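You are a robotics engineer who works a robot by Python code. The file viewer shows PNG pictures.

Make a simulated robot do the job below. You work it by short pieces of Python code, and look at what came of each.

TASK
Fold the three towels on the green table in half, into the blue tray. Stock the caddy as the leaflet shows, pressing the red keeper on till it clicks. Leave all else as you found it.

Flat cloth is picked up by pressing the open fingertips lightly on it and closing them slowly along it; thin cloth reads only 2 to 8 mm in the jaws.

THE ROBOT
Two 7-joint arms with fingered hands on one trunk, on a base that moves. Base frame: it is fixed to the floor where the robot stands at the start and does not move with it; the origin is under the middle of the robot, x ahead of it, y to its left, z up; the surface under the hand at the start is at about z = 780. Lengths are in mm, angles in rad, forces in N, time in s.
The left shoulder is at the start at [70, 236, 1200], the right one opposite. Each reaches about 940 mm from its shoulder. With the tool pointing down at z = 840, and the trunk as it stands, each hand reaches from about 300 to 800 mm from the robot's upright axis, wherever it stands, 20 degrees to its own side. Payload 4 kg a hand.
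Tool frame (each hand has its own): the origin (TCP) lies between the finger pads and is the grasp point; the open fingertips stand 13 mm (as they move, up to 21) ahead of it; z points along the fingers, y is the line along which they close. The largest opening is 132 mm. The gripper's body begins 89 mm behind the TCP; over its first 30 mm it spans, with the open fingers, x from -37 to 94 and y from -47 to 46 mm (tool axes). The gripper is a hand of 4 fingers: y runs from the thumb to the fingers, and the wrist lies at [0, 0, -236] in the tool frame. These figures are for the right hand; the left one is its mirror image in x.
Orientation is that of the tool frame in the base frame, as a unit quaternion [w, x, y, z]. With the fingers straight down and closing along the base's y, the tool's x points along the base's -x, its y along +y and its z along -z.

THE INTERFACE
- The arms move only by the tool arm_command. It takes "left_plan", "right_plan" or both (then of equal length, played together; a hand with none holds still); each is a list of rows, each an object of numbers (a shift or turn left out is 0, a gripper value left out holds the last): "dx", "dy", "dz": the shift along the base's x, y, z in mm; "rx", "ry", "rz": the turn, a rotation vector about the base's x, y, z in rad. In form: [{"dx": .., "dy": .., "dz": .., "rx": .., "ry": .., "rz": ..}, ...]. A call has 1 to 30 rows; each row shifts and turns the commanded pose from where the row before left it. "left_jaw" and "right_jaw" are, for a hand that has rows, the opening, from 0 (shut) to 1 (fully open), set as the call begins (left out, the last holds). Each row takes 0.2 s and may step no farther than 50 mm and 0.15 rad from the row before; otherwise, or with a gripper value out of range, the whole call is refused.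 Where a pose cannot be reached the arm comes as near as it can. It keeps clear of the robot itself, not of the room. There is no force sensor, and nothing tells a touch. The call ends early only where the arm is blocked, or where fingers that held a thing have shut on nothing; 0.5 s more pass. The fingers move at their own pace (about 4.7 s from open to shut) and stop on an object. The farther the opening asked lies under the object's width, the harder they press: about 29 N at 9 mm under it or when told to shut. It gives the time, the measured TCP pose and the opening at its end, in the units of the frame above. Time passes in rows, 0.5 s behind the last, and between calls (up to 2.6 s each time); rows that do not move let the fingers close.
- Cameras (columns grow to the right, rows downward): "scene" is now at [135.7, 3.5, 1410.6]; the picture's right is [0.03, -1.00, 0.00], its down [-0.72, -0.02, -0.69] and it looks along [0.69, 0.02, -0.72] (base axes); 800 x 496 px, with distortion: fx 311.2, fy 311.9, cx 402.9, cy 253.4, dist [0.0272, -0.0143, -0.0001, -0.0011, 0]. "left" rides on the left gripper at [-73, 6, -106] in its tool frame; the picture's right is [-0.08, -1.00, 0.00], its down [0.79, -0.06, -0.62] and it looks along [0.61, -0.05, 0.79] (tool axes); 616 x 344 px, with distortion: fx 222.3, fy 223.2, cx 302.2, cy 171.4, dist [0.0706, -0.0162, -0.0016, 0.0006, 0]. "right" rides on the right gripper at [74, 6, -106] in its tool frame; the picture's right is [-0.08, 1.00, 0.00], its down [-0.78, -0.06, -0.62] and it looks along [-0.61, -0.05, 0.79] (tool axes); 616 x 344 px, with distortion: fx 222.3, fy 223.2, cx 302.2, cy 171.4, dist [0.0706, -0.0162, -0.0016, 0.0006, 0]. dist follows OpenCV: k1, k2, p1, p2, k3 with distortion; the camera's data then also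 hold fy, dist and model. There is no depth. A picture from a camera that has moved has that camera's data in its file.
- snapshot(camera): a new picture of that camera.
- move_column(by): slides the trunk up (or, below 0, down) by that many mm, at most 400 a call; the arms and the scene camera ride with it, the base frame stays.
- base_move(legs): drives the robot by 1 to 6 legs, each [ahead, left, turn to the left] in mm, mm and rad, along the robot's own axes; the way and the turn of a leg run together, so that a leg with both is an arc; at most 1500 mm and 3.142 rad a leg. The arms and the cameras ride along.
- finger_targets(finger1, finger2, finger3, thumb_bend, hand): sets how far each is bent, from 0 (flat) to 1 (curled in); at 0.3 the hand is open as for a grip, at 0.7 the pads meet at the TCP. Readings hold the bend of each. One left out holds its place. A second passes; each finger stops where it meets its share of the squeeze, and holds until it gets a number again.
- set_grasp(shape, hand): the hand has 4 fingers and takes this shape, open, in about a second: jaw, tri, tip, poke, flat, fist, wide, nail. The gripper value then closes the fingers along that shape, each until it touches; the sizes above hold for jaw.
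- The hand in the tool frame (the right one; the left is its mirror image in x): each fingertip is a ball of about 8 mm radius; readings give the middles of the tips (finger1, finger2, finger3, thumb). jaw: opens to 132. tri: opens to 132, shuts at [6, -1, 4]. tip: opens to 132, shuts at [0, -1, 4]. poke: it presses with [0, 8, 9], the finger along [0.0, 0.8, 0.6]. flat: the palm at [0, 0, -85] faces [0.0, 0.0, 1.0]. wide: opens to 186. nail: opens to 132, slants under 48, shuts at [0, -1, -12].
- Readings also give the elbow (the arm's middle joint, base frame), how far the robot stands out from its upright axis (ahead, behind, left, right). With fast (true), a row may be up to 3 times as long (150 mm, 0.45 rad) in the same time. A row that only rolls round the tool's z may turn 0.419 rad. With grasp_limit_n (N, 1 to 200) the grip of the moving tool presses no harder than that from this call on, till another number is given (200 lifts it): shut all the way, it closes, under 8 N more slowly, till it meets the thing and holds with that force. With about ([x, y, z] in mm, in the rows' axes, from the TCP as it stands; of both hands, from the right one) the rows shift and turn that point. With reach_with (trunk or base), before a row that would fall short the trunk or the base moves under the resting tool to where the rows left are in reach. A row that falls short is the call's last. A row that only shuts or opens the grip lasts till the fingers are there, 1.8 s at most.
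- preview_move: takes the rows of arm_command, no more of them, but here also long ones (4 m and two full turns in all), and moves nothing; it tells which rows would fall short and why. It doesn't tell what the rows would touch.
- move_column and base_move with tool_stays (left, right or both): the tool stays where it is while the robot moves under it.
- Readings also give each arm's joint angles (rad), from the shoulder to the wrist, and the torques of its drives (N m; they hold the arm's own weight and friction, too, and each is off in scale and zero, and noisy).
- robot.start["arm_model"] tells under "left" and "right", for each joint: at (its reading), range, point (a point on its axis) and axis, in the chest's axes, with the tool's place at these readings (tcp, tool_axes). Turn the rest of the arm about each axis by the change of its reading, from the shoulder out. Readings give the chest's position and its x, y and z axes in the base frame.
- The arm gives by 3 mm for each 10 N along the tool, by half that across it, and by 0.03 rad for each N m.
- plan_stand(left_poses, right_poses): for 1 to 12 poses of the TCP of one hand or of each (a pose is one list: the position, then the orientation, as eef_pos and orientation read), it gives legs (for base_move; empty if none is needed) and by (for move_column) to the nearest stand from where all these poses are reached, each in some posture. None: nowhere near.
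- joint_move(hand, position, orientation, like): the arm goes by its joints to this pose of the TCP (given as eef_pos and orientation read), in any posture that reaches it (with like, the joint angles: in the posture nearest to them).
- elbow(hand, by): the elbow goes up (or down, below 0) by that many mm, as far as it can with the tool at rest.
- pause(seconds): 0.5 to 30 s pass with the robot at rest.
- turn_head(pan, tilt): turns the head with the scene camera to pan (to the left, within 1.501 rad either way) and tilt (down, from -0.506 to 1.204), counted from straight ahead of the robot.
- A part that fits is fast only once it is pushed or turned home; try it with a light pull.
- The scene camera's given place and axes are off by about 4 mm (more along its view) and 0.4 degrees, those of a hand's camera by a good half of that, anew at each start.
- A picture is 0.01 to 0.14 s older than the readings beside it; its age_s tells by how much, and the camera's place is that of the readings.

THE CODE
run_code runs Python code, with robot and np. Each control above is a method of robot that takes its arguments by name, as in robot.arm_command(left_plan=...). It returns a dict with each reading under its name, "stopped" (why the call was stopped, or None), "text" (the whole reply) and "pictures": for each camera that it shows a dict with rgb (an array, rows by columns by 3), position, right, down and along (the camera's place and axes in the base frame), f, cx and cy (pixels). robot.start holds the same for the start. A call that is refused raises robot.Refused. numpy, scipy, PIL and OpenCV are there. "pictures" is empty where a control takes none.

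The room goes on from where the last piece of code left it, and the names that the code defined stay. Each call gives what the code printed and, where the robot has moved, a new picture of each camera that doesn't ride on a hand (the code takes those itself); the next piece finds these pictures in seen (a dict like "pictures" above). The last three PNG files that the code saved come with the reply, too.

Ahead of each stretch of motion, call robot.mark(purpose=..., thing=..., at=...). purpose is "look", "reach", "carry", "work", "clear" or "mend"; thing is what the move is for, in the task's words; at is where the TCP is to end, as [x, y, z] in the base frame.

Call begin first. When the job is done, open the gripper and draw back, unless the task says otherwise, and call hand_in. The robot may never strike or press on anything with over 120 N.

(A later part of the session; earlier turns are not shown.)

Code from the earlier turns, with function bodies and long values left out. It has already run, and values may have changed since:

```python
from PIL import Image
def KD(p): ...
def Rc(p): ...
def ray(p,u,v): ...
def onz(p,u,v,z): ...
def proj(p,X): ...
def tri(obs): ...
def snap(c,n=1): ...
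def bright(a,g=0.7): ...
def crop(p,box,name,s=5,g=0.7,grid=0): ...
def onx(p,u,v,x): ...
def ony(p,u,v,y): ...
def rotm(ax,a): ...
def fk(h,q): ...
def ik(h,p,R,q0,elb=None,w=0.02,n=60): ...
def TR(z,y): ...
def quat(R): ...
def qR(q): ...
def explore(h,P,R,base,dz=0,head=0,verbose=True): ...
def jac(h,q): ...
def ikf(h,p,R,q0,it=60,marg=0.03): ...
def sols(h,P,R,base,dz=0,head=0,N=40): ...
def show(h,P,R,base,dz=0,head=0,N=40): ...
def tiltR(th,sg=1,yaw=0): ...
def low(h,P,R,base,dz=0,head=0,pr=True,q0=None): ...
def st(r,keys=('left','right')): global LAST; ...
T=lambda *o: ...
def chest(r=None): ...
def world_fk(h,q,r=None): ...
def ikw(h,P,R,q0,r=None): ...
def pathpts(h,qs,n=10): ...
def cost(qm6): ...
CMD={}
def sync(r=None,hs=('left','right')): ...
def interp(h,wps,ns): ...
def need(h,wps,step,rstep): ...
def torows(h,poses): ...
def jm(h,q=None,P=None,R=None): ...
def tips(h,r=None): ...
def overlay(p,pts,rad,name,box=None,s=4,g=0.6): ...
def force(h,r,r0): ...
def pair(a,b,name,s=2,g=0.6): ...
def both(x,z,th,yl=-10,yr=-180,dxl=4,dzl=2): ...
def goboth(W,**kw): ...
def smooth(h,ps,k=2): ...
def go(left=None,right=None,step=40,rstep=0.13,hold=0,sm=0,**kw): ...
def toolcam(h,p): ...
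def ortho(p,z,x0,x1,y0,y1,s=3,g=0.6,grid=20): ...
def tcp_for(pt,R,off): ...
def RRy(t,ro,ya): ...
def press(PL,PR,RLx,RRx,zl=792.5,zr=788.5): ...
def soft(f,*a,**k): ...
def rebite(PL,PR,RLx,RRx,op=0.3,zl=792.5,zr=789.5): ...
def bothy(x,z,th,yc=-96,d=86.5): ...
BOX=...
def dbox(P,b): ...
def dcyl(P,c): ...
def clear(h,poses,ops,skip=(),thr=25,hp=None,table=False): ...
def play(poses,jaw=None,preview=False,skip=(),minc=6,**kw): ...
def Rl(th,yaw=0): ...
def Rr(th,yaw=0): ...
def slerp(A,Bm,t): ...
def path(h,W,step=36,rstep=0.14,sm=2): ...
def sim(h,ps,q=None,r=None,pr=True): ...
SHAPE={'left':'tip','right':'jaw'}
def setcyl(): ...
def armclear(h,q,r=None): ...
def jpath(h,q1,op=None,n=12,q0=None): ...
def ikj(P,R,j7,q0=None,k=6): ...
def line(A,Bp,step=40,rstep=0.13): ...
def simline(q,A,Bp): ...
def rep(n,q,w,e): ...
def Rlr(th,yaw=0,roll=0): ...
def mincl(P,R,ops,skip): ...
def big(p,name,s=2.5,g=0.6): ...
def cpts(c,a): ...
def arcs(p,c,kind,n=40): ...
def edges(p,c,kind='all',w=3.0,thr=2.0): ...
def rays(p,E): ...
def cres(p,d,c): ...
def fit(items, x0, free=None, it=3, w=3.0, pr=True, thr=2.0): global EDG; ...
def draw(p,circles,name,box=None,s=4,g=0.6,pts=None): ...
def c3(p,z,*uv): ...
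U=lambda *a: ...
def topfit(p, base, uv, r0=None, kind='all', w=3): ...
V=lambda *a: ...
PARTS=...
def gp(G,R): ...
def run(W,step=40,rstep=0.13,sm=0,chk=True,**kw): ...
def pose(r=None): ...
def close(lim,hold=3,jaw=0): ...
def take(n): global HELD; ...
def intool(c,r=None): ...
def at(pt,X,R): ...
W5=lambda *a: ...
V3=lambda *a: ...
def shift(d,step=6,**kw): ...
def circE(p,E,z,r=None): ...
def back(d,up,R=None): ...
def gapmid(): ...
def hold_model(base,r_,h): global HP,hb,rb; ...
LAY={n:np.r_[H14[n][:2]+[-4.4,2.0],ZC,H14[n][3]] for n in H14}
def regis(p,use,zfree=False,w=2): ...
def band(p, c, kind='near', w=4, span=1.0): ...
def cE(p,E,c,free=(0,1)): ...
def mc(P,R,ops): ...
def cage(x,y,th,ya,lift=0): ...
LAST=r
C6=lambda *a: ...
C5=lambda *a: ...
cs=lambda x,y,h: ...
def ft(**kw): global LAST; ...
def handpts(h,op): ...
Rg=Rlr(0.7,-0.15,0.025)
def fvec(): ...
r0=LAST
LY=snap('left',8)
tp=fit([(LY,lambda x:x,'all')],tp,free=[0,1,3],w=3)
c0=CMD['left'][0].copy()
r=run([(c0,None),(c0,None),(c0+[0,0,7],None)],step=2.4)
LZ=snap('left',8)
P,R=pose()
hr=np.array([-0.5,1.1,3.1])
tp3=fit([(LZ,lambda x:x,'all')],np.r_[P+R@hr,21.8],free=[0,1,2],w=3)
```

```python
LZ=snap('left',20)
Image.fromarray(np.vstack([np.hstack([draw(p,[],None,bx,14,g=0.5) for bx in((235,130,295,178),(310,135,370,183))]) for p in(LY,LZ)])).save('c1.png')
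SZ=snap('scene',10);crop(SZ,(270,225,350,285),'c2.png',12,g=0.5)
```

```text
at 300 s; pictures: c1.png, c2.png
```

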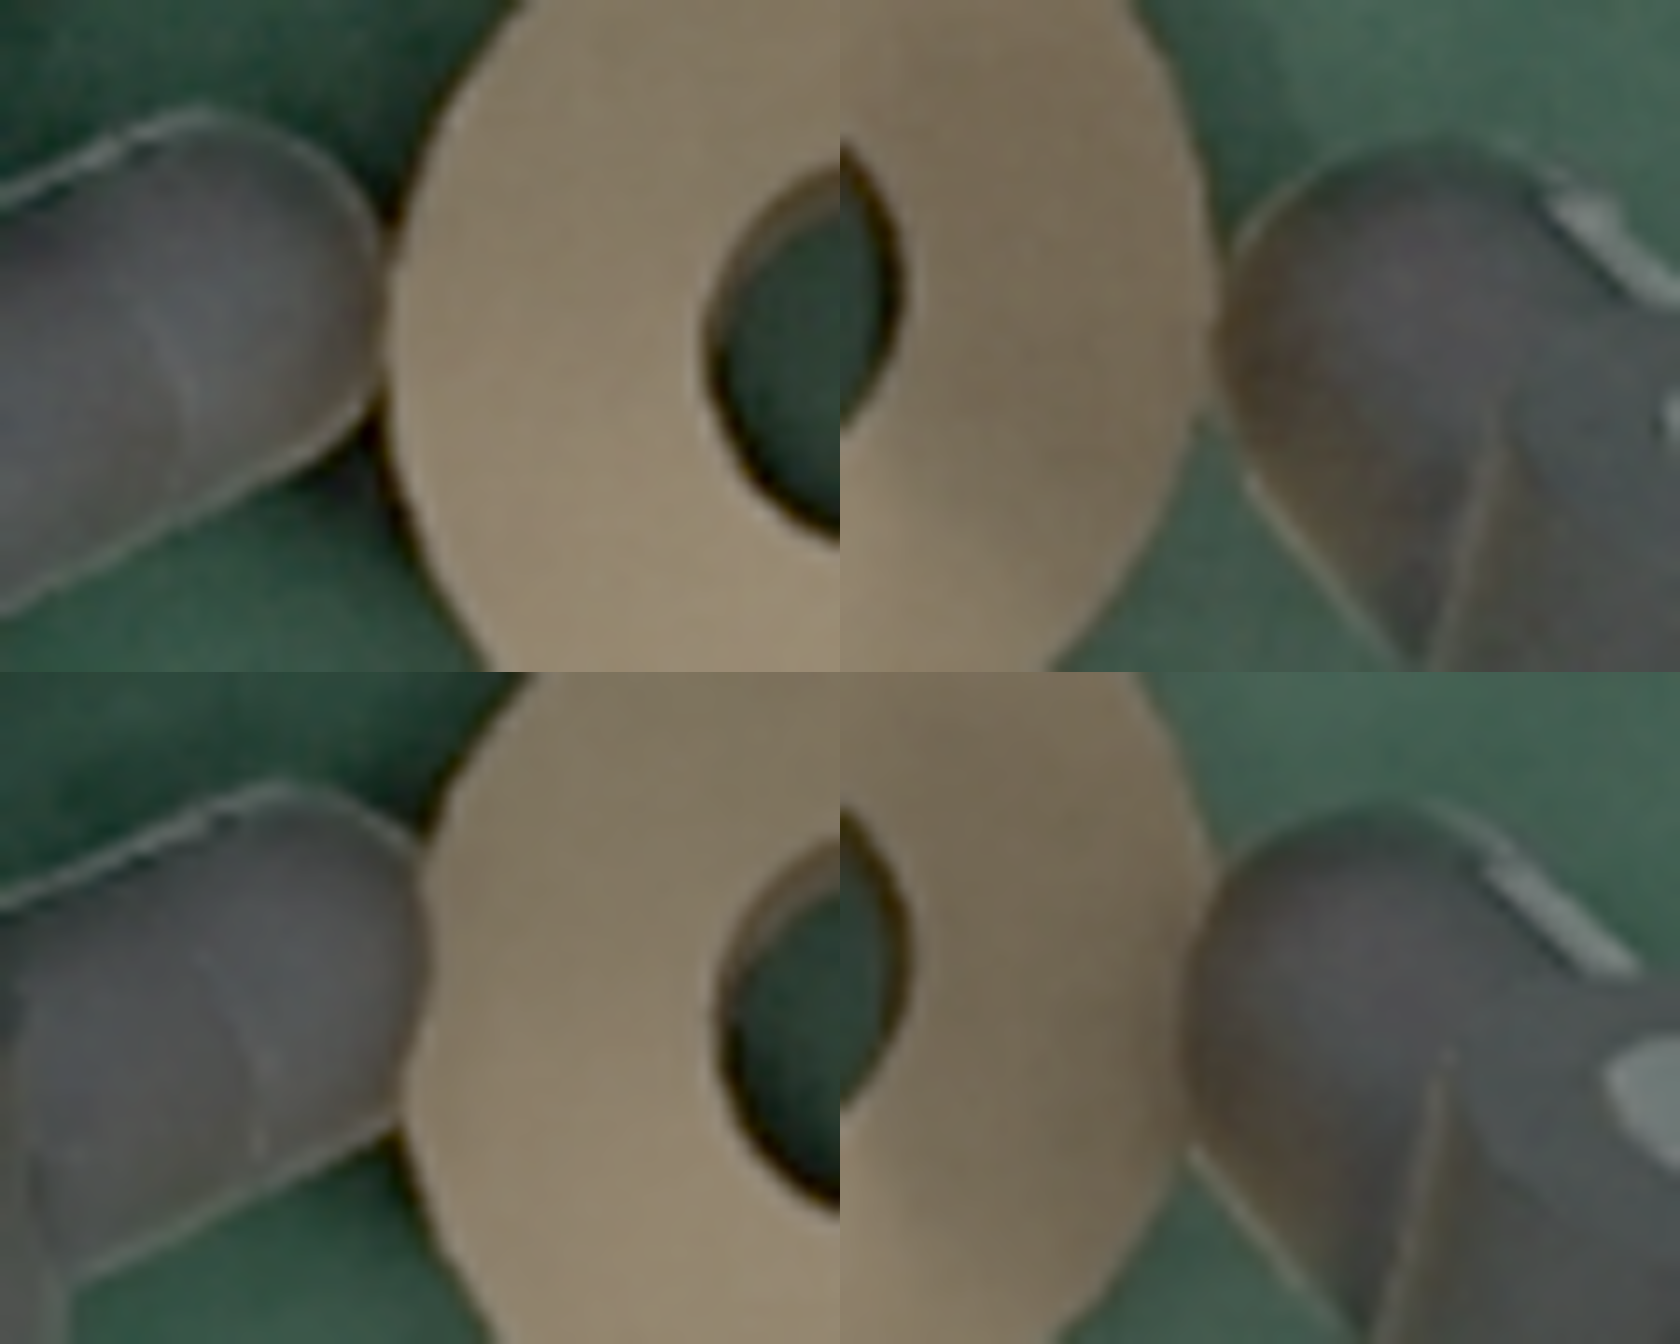

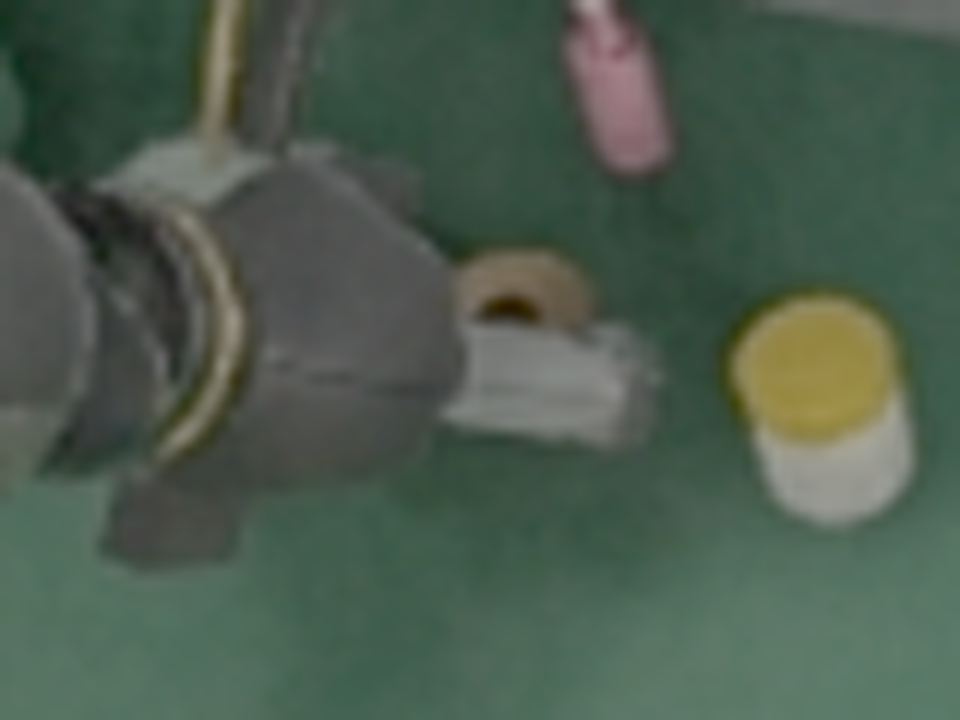

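```python
P,R=pose();hr=np.array([-0.1,0.8,3.3]);hold_model(P+R@hr-[0,0,15],22,15)
Rp=Rlr(0.7,0.04,0.025)
W=[at(hr,[478,301,822],Rg),at(hr,[445,265,856],Rg),at(hr,[450,-120,868],Rlr(0.7,-0.03,0.025)),at(hr,[490,-243,872],Rp),at(hr,[562.3,-246.5,871],Rp)]
pv=run(W,step=[14,28,44,40,20],sm=2,preview=True)
if 'every row' in pv['text']:
    r=run(W,step=[14,28,44,40,20],sm=2,minc=3.5);print(r['left_fingertips'])
    LA2=snap('left',12);P,R=pose()
    tp3=fit([(LA2,lambda x:x,[(-50,50),(130,230)])],np.r_[P+R@hr,21.8],free=[0,1,2],w=3);print(intool(tp3))
    draw(LA2,[tp3],'c1.png',(200,70,420,250),6)
```

```text
arm {'shelf': 20, 'shelf2': 16, 'br4': 16} mg 0.10 [0.53, 0.06, -0.68, 1.23, 0.9, -1.21, 1.81]
  clearance left {'post': (5.3, 62, [-6.0, -9.0, 24.0])}
every row is in reach
left fingertips at the last pose, as now bent (base frame): [[580.0, -206.0, 885.0], [564.0, -220.0, 869.0], [531.0, -144.0, 871.0], [564.0, -277.0, 870.0]]
  arm {'shelf': 20, 'shelf2': 16, 'br4': 16} mg 0.10 [0.53, 0.06, -0.68, 1.23, 0.9, -1.21, 1.81]
  clearance left {'post': (5.3, 62, [-6.0, -9.0, 24.0])}
t 305.4 [560.8, -247.7, 872.9] err [ 0.7 -0.3 -0.5] [0.001, -0.003, -0.001] open 56.9 q [0.54, 0.11, -0.74, 1.26, 0.86, -1.26, 1.9] chest 1330.8
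[[-23.4, 40.3, 5.1], [0.4, 25.1, 4.4], [23.0, 103.4, -13.4], [0.2, -26.4, 2.4]]
[563.7, -245.5, 861.4, 21.8] n 10 med 0.59
[ 5.2  1.7 10.7]
at 305 s; pictures: scene, c1.png
```

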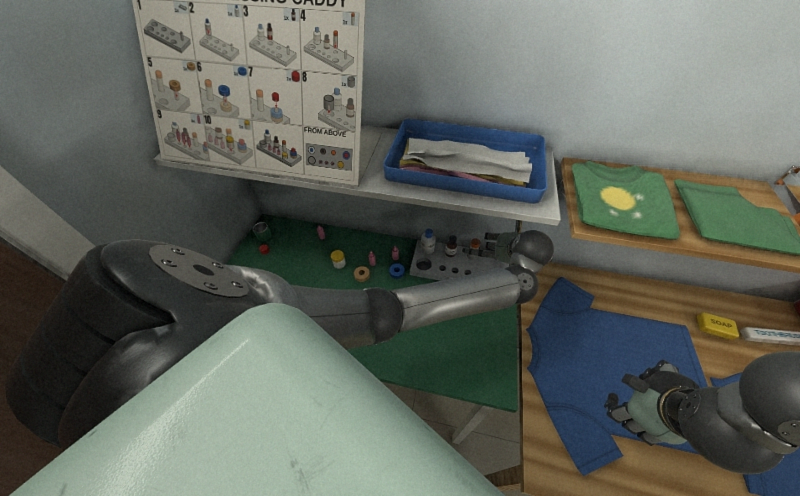

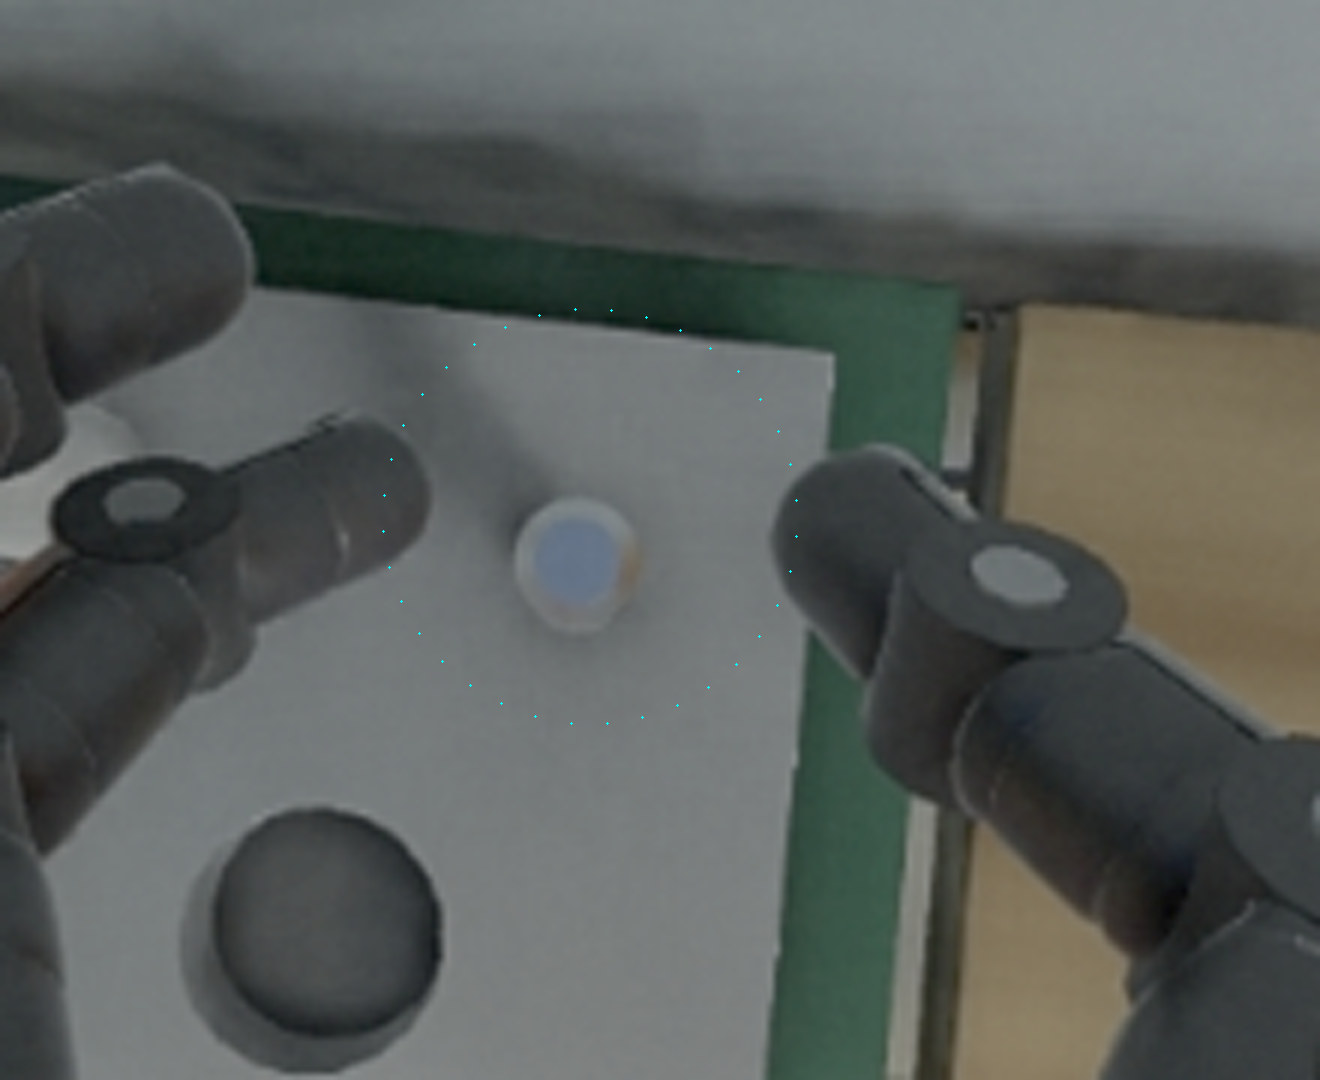

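```python
C6b=lambda *a:[((u+.5)/6-.5+200,(v+.5)/6-.5+70) for u,v in a]
pt=fit([(LA2,lambda x:x,'all')],c3(LA2,848.5,*C6b((535,560),(577,518),(618,560),(577,602))),free=[0,1,3],w=1.5)
po=fit([(LA2,lambda x:x,'all')],c3(LA2,846,*C6b((515,565),(577,497),(642,565),(577,633))),free=[0,1,3],w=1.5)
hj=fit([(LA2,lambda x:x,'all')],c3(LA2,805,*C6b((181,945),(320,808),(443,930),(310,1072))),free=[0,1,3],w=1.5)
S20=snap('scene',8);crop(S20,(310,230,430,300),'c1.png',10,g=0.55,grid=10)
print(onz(S20,361.7,272.7,795),onz(S20,397,269,795))
```

```text
[559.8, -244.5, 848.5, 5.0] n 40 med 0.08
[559.7, -244.5, 846.0, 7.5] n 40 med 0.14
[504.7, -211.2, 805.0, 18.8] n 39 med 0.08
[446.9 136.  795. ] [481.6  39.6 795. ]
at 305 s; pictures: c1.png
```

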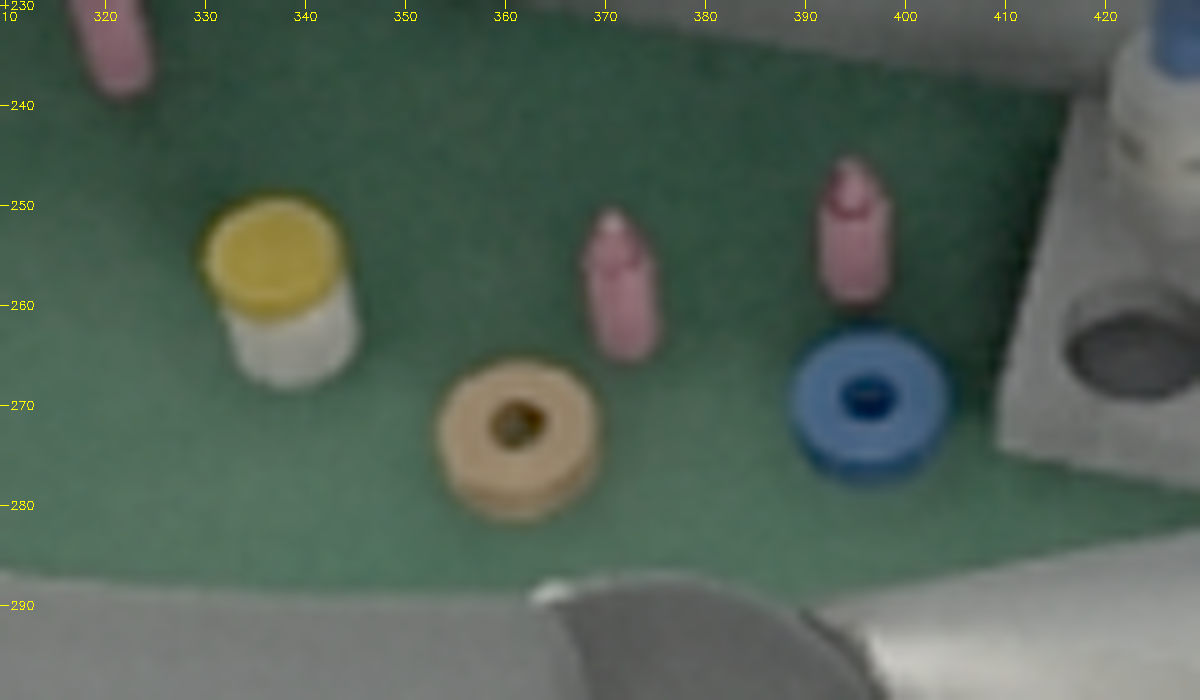

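```python
HP=[];PARTS['post']=(560,-244.6,7.5,46,805);PARTS['tan']=(445.5,135,22,17);setcyl()
robot.mark(purpose='mend',thing='tan tape roll',at=[443,135,798])
r=ft(finger2=0.51,thumb_bend=0.51)
Rg=Rlr(0.5,0.25,0.0)
W=[gp([495,-235,868],Rlr(0.7,0.04,0.02)),gp([440,-60,860],Rlr(0.62,0.12,0.01)),gp([441,128,835],Rg),gp([445.5,135,806],Rg)]
r=run(W,step=[30,42,42,15],sm=1,skip=('tan',));print(r['left_elbow'],r['left_fingertips'])
LX=snap('left',8)
tp=fit([(LX,lambda x:x,'all')],[445.5,135,795.5,22],free=[0,1,3],w=5)
draw(LX,[tp],'h.png',s=3);print(gapmid(),tips('left'))
```

```text
t 306.7 open 69.8 [0.5, 0.54, 0.0, 0.51] [[-23.4, 40.3, 5.1], [-0.5, 34.6, 6.0], [23.0, 103.4, -13.4], [0.5, -41.1, 3.2]] None
  arm {'shelf': 24, 'shelf2': 23} mg 0.08 [-0.16, -0.11, 0.42, 1.95, 0.53, -1.23, 1.32]
  clearance left {'jar': (11.7, 47, [-23.0, 43.0, -1.0])}
t 310.3 [444.8, 134.6, 809.8] err [ 1.3  0.9 -0.3] [-0.001, -0.001, -0.002] open 69.8 q [-0.18, -0.09, 0.42, 1.96, 0.48, -1.24, 1.38] chest 1331.2
[-19.0, 89.9, 985.0] [[-23.4, 40.3, 5.1], [1.0, 39.0, 4.9], [23.0, 103.4, -13.4], [0.5, -41.1, 3.2]]
[448.3, 136.2, 795.5, 21.9] n 40 med 0.03
[446.8 135.9 805.7] [[457.2 179.3 816.5]
 [436.7 172.8 805. ]
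 [393.6 228.3 810.4]
 [456.   95.  806.8]]
at 310 s; pictures: scene, h.png
```

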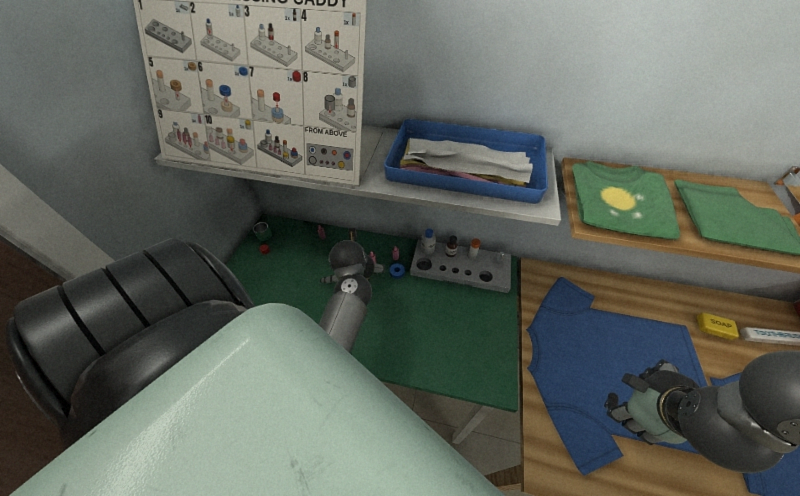

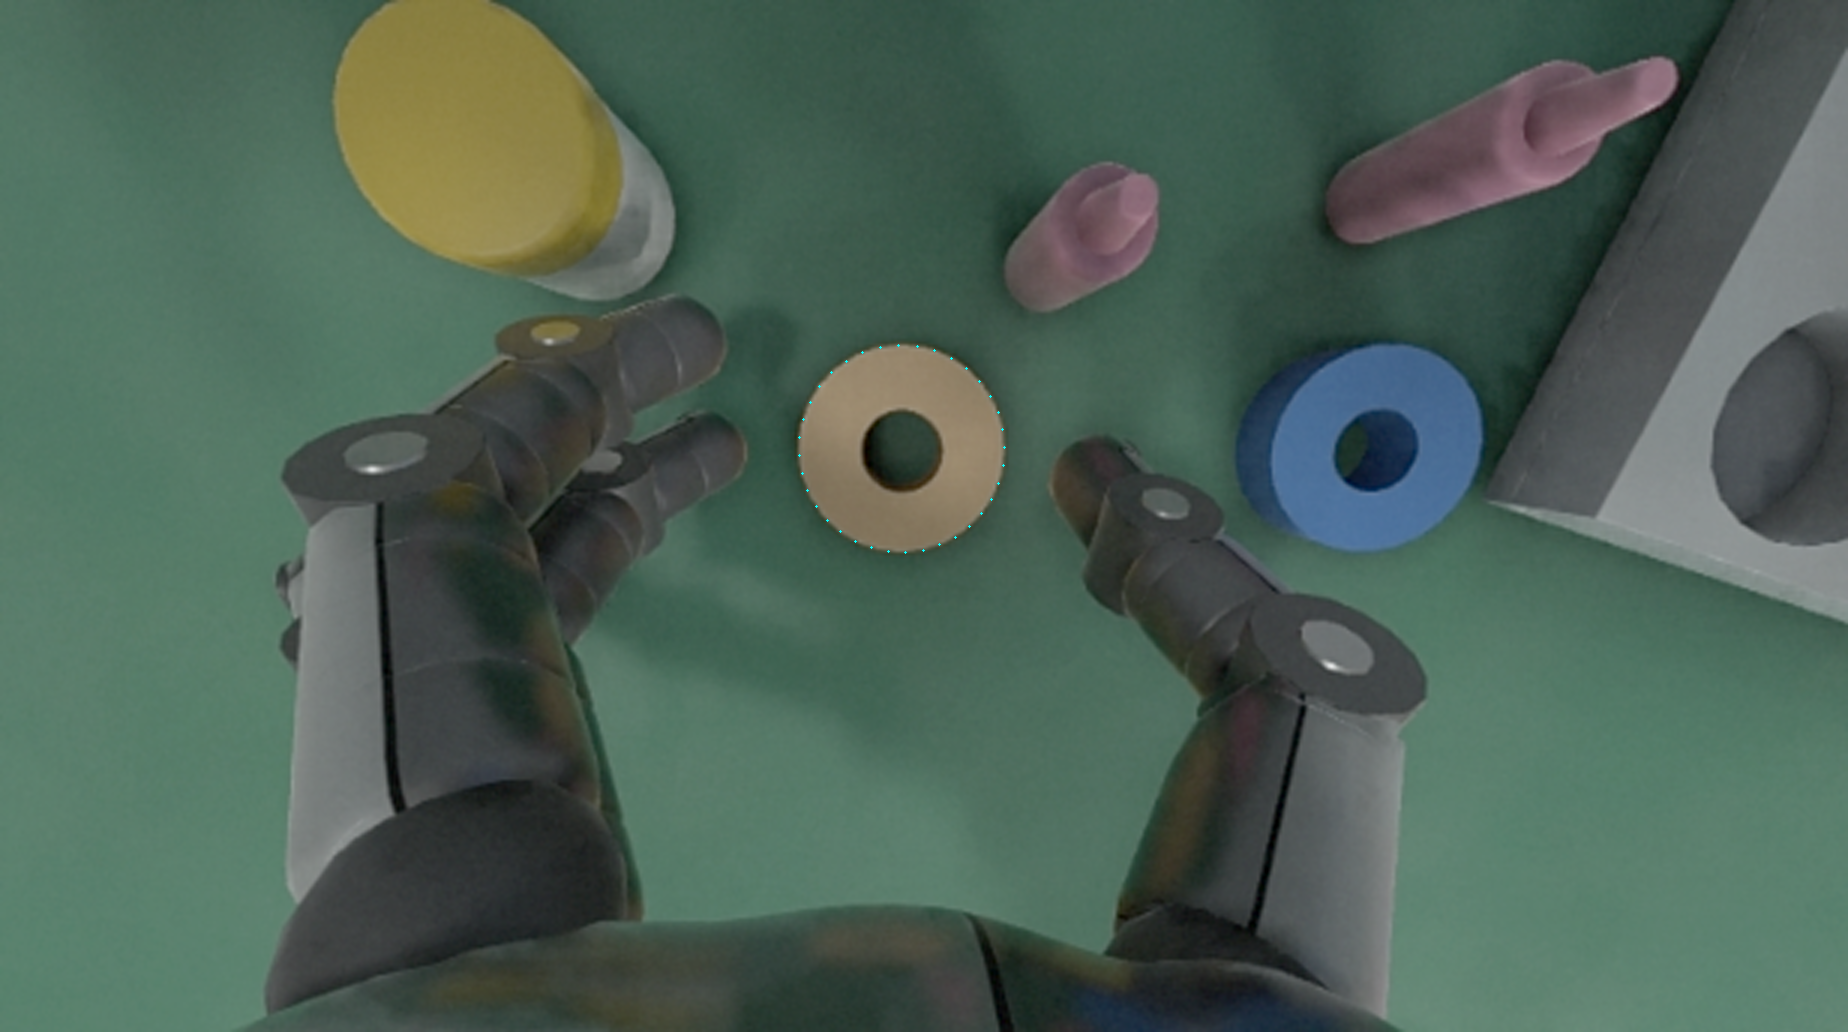

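```python
import inspect
print(SHAPE, PARTS, BOX, LAY, tp)
print(tips('left'), LAST['left_bend'], LAST['left_fingertips'])
L=snap('left',4);S=snap('scene',3)
draw(L,[tp],'l.png',s=3);big(S,'s.png',2.4)
```

```text
{'left': 'pinch', 'right': 'jaw'} {'vA': (562.9, 298.2, 9.1, 58), 'vB': (497.3, 117.5, 9.1, 58), 'vC': (532.5, 55, 9.1, 58), 'blue': (480, 38.7, 22, 15), 'jar': (474.8, 210.7, 18.4, 41), 'keeper': (472, 450, 12.5, 20), 'cup': (530.8, 481.2, 22, 39), 'saline': (569.3, -34.2, 20.1, 94, 788), 'iodine': (568.6, -104.8, 16, 81, 788), 'tube': (568.3, -168.4, 12.6, 83, 788), 'post': (560, -244.6, 7.5, 46, 805), 'tan': (445.5, 135, 22, 17)} {'shelf': ([406, -278, 1120], [640, 560, 1144]), 'leaflet': ([412, 90, 1140], [640, 530, 1500]), 'back': ([619, -2000, 0], [900, 2000, 2500]), 'leftwall': ([170, 540, 0], [900, 900, 2500]), 'post': ([120, 432, 0], [174, 900, 2500]), 'door': ([-700, 460, 0], [125, 900, 2500]), 'handle': ([-90, 395, 1000], [55, 470, 1035]), 'shelf2': ([408, -900, 1096], [640, -304, 1140]), 'caddy': ([478, -284, 770], [604, 1, 807]), 'br0': ([594, -262, 1050.0], [630, -238, 1122]), 'bw0': ([594, -358, 1026.0], [630, -332, 1100]), 'br1': ([558, -262, 1062.5], [594, -238, 1122]), 'bw1': ([558, -358, 1038.5], [594, -332, 1100]), 'br2': ([522, -262, 1075.0], [558, -238, 1122]), 'bw2': ([522, -358, 1051.0], [558, -332, 1100]), 'br3': ([486, -262, 1087.5], [522, -238, 1122]), 'bw3': ([486, -358, 1063.5], [522, -332, 1100]), 'br4': ([450, -262, 1100.0], [486, -238, 1122]), 'bw4': ([450, -358, 1076.0], [486, -332, 1100])} {'jar': array([ 505.6, -211.5,  805. ,   19. ]), 'tube': array([ 568.3, -168.4,  805. ,   13. ]), 'v3': array([ 507.3, -161.6,  805. ,   10. ]), 'v2': array([ 507.5, -125.5,  805. ,   10. ]), 'v1': array([507.9, -89.4, 805. ,  10. ]), 'iodine':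 array([ 568.9, -104.8,  805. ,   16.9]), 'saline': array([569.5, -34.3, 805. ,  20.8]), 'cup': array([511. , -34. , 805. ,  22.7])} [448.3 136.2 795.5  21.9]
[[457.2 179.3 816.5]
 [436.7 172.8 805. ]
 [393.6 228.3 810.4]
 [456.   95.  806.8]] [0.5, 0.51, 0.0, 0.51] [[-23.4, 40.3, 5.1], [1.0, 39.0, 4.9], [23.0, 103.4, -13.4], [0.5, -41.1, 3.2]]
at 310 s; pictures: l.png, s.png
```

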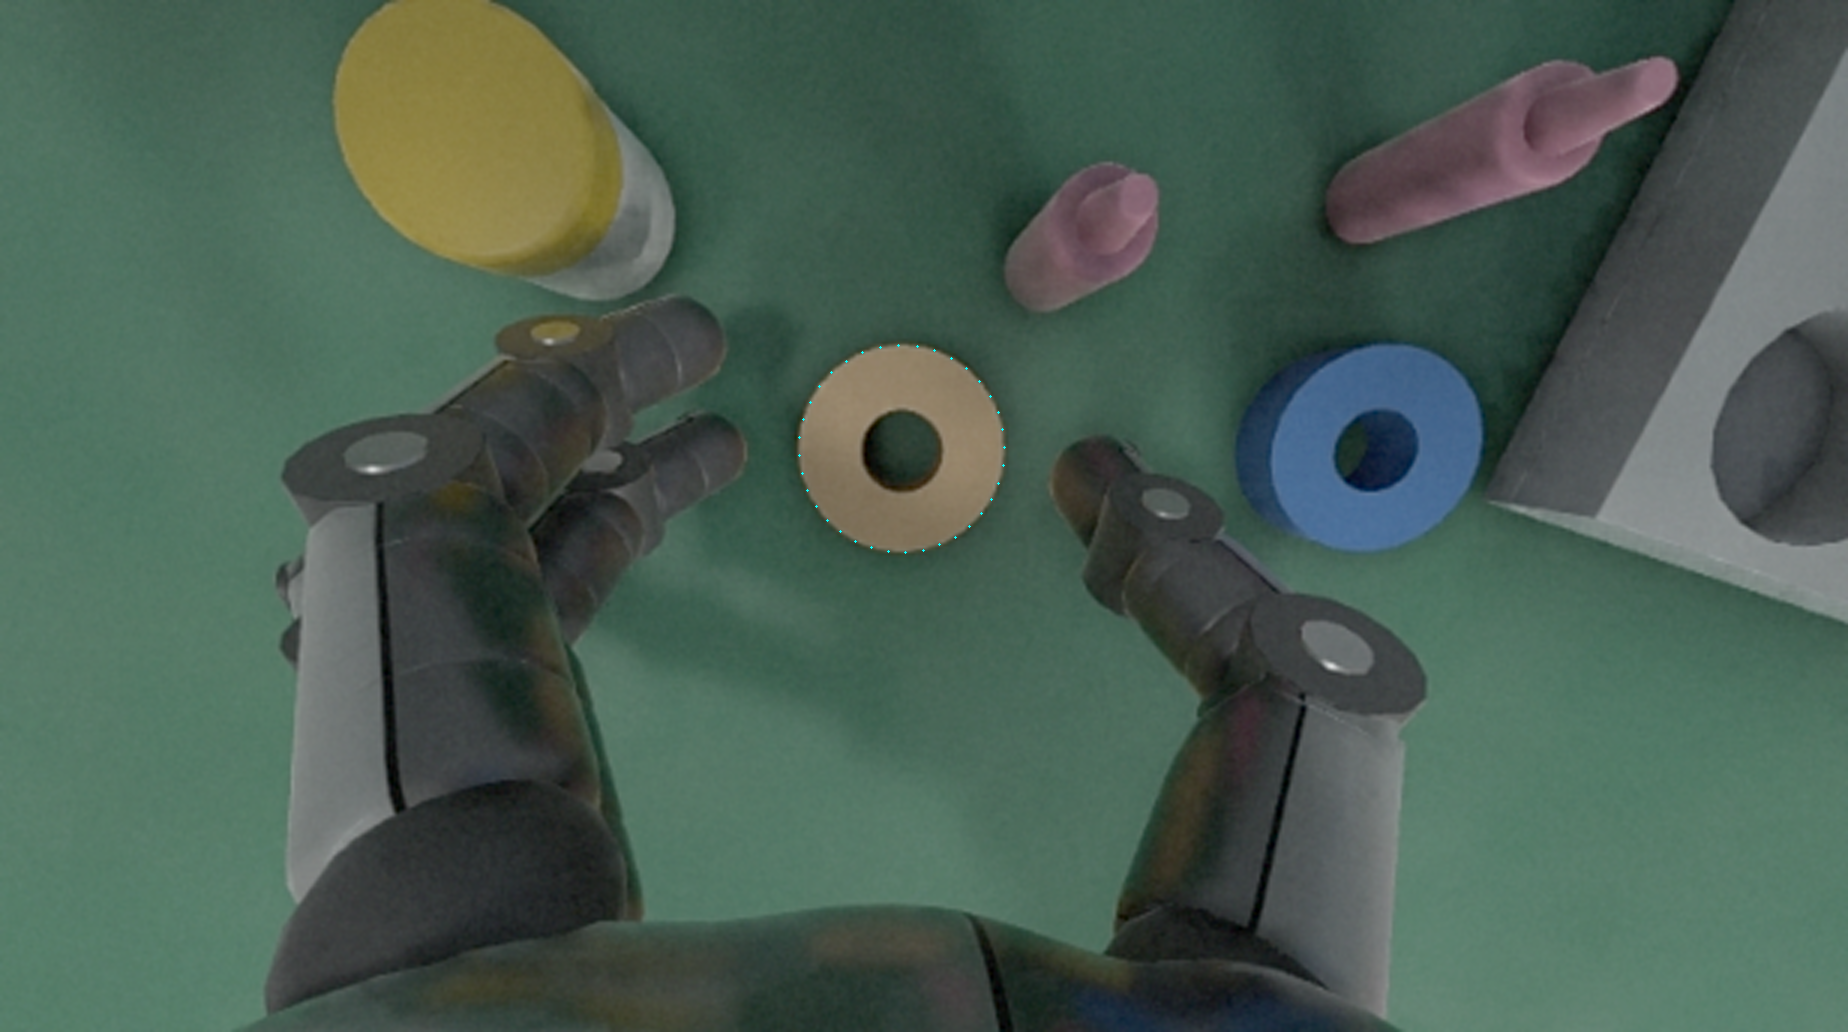

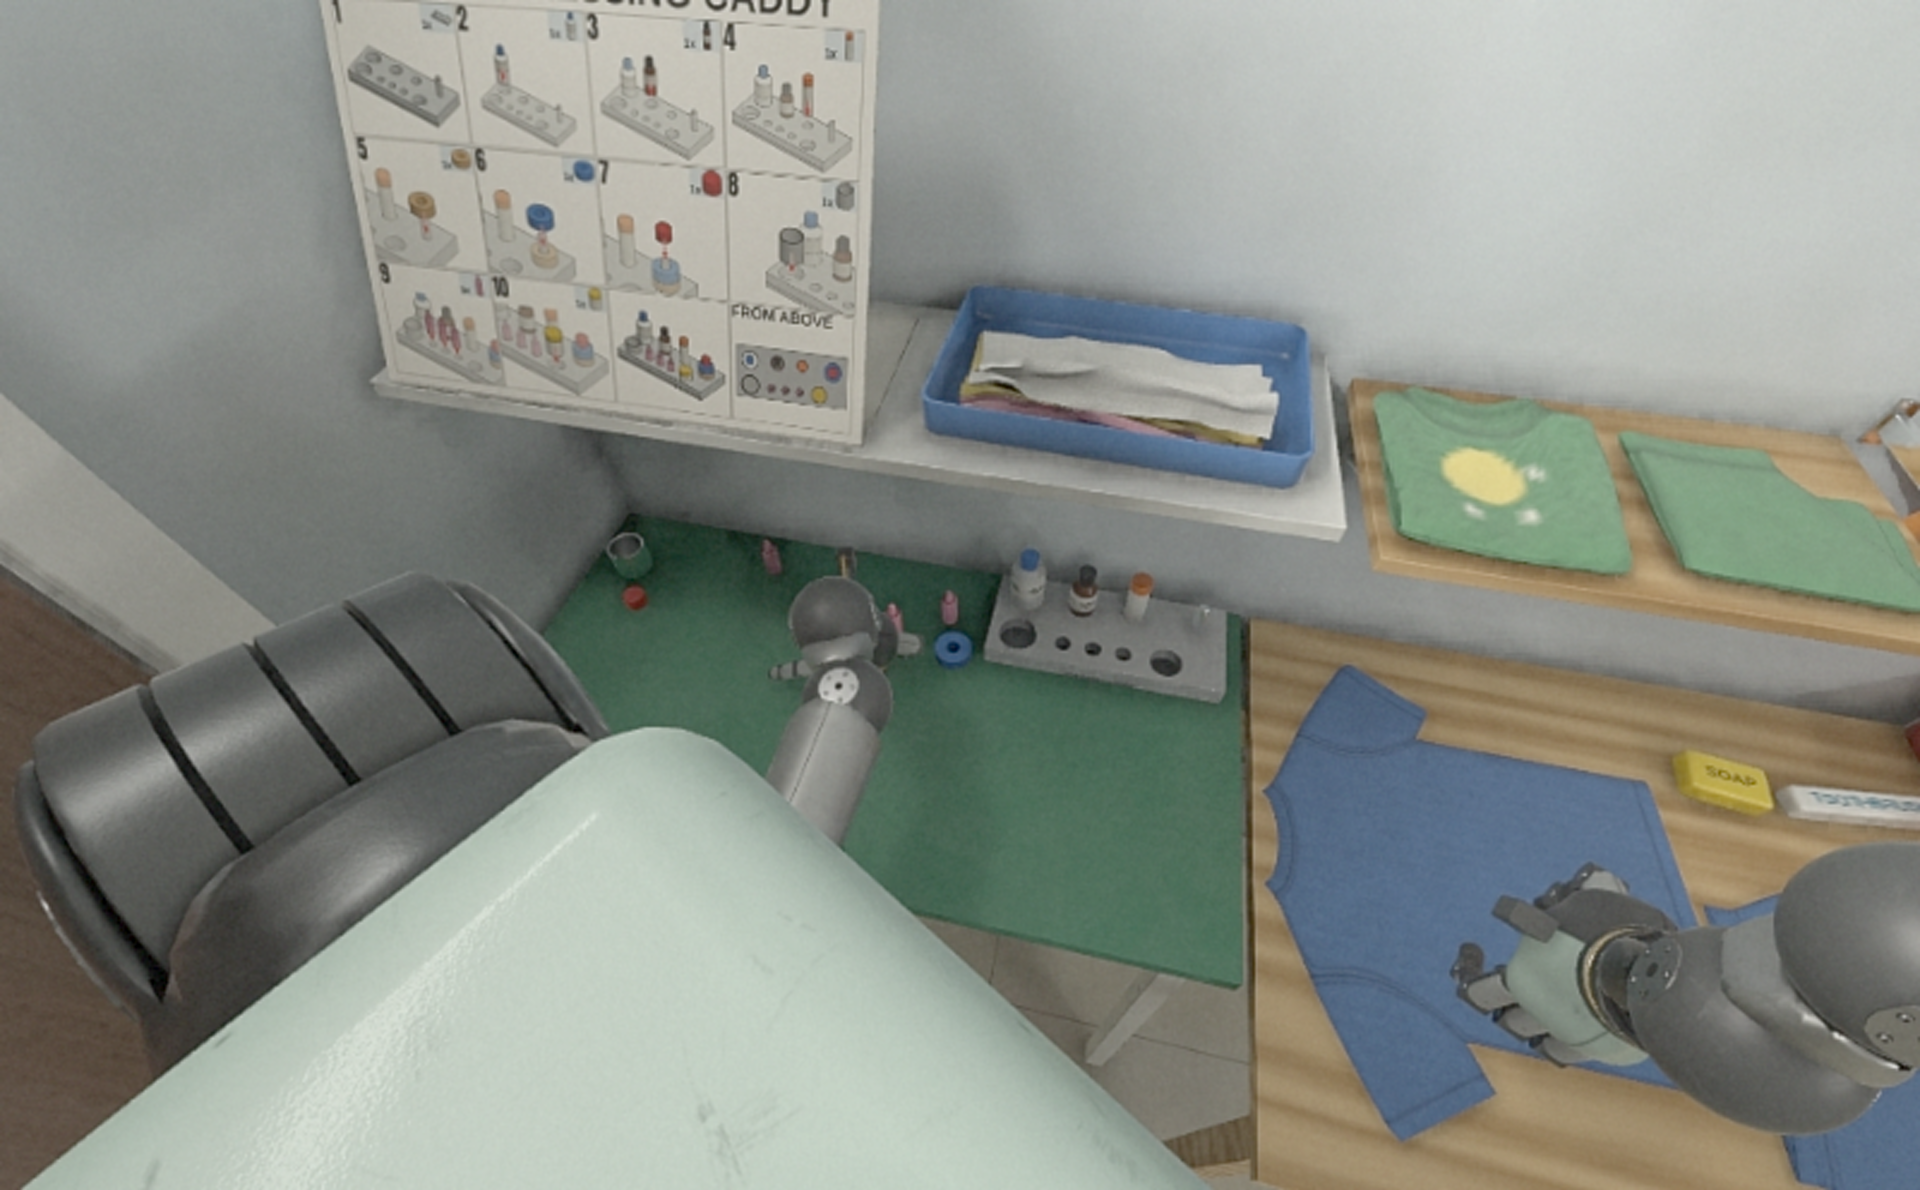

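```python
take('tan')
Rg=Rlr(0.5,0.25,0.02)
G=np.array([448.3,136.3,793.5])
print(mincl(*gp(G,Rg),[62],()))
robot.mark(purpose='mend',thing='tan roll',at=gp(G,Rg)[0].round().tolist())
r0=LAST
r=run([gp(G,Rg)],step=5,minc=-5)
print(tips('left').round(1),force('left',r,r0).round(1),r['left_bend'])
L=snap('left',3)
t2=fit([(L,lambda x:x,'all')],tp,free=[0,1,2])
print('intool',intool(t2).round(1),'gapmid',gapmid().round(1))
draw(L,[t2],'l.png',box=(180,60,440,240),s=6,pts=proj(L,tips('left')))
```

```text
jar:9
  clearance left {'jar': (8.9, 8, [-23.0, 47.0, -8.0])}
t 311.4 [446.6, 135.5, 798.9] err [0.3 0.6 1.3] [-0.0, 0.001, -0.003] open 69.8 q [-0.19, -0.06, 0.38, 1.92, 0.49, -1.22, 1.4] chest 1330.8
[[459.1 180.1 806.4]
 [438.5 173.8 794.9]
 [395.5 229.2 801.7]
 [457.7  96.  795. ]] [-1.5 -0.4  2.1] [0.5, 0.51, 0.0, 0.51]
[448.2, 136.0, 795.3, 21.9] n 40 med 0.04
intool [0.3 0.  4. ] gapmid [448.6 136.9 794.8]
at 311 s; pictures: scene, l.png
```

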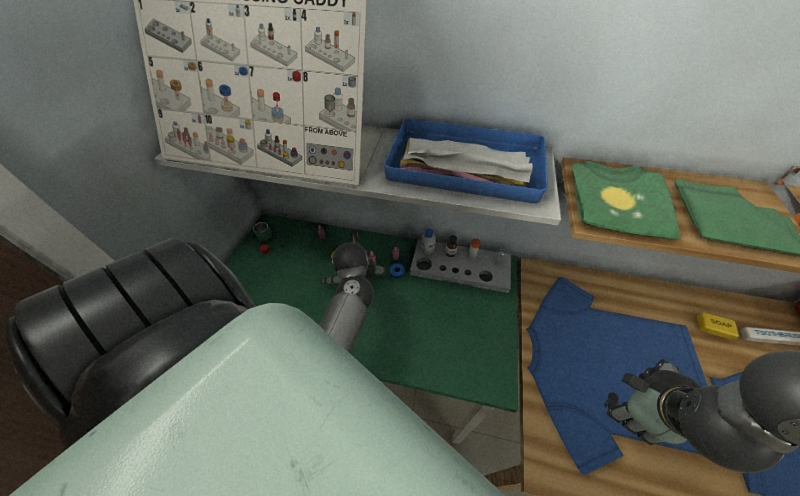

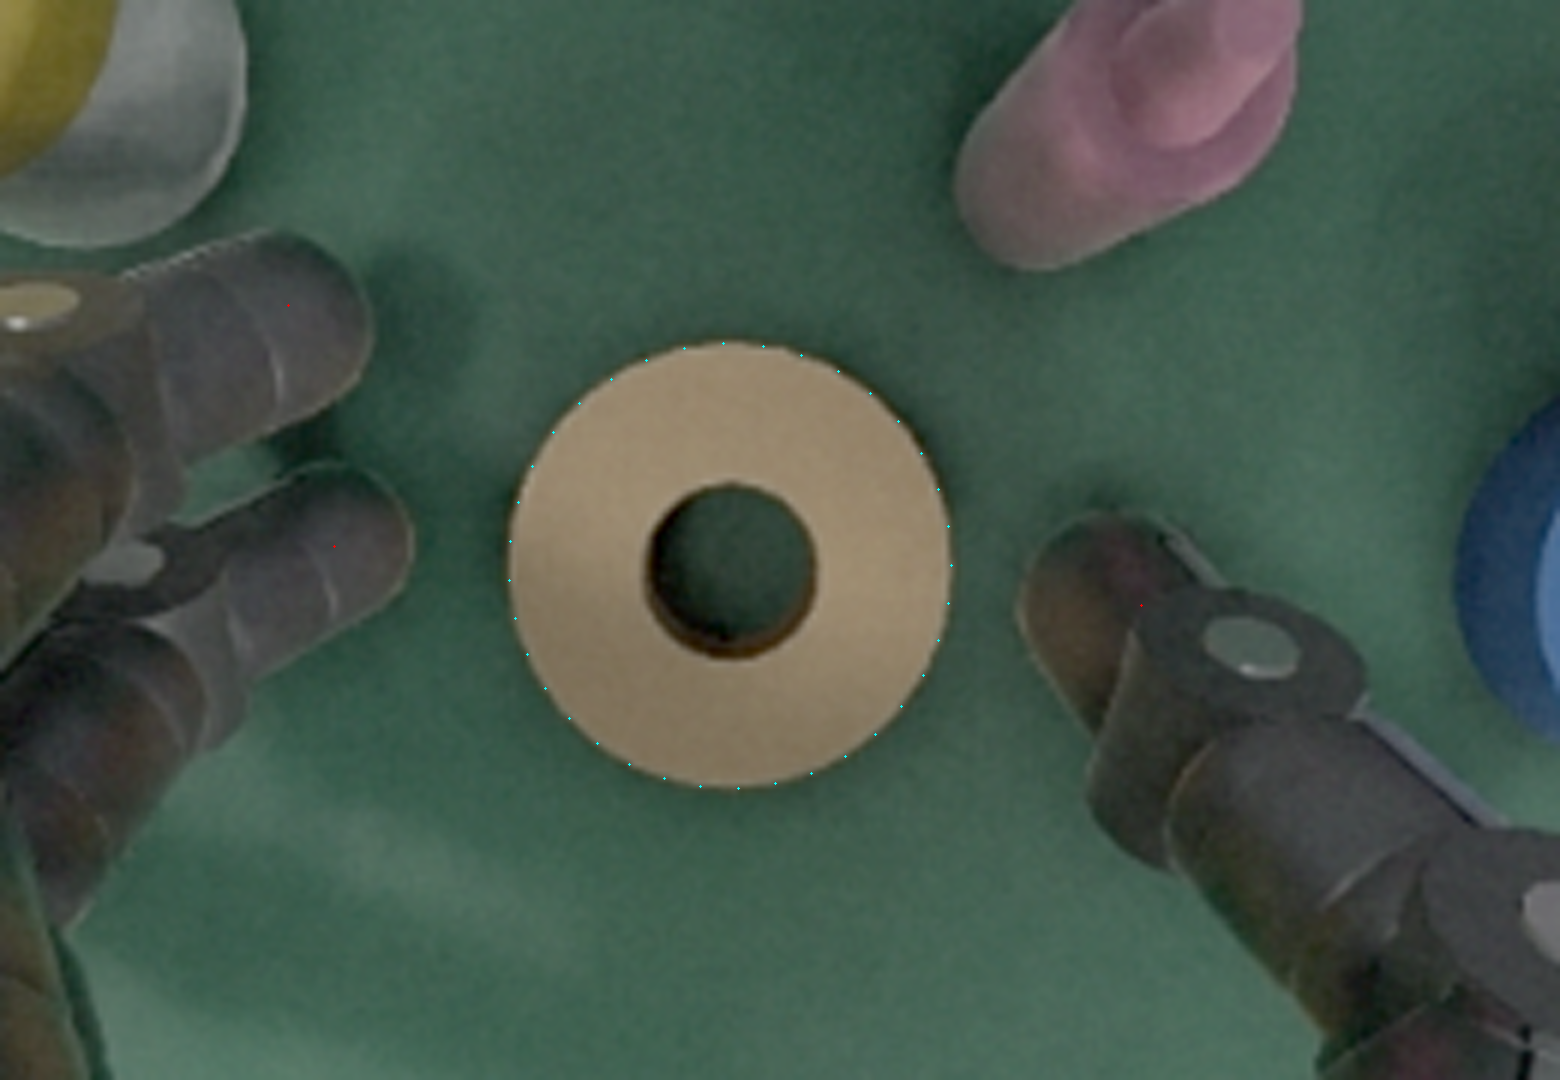

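```python
r1=LAST
r=shift([-0.2,0,-3.5],minc=-5)
print(tips('left').round(1),force('left',r,r1).round(1),r['left_bend'],r['left_fingertips'])
L=snap('left',3)
t2=fit([(L,lambda x:x,'all')],tp,free=[0,1,2])
print('intool',intool(t2).round(1),'gapmid',gapmid().round(1))
draw(L,[t2],'l.png',box=(180,60,440,240),s=5,pts=proj(L,tips('left')))
```

```text
clearance left {'jar': (8.9, 0, [-23.0, 47.0, -8.0])}
t 312.1 [446.5, 135.3, 798.9] err [0.4 0.4 4.8] [-0.006, -0.006, -0.0] open 69.4 q [-0.18, -0.08, 0.4, 1.92, 0.47, -1.21, 1.4] chest 1330.9
[[458.8 179.9 806.2]
 [438.3 173.5 794.6]
 [395.2 228.9 800.8]
 [458.1  96.9 794.6]] [-2.5  0.9  7.6] [0.5, 0.51, 0.0, 0.52] [[-23.4, 40.3, 5.1], [1.0, 39.0, 4.9], [23.0, 103.4, -13.4], [0.3, -40.1, 4.2]]
[448.2, 136.1, 795.5, 21.9] n 40 med 0.03
intool [0.  0.3 3.9] gapmid [448.5 136.7 794.8]
at 312 s; pictures: scene, l.png
```

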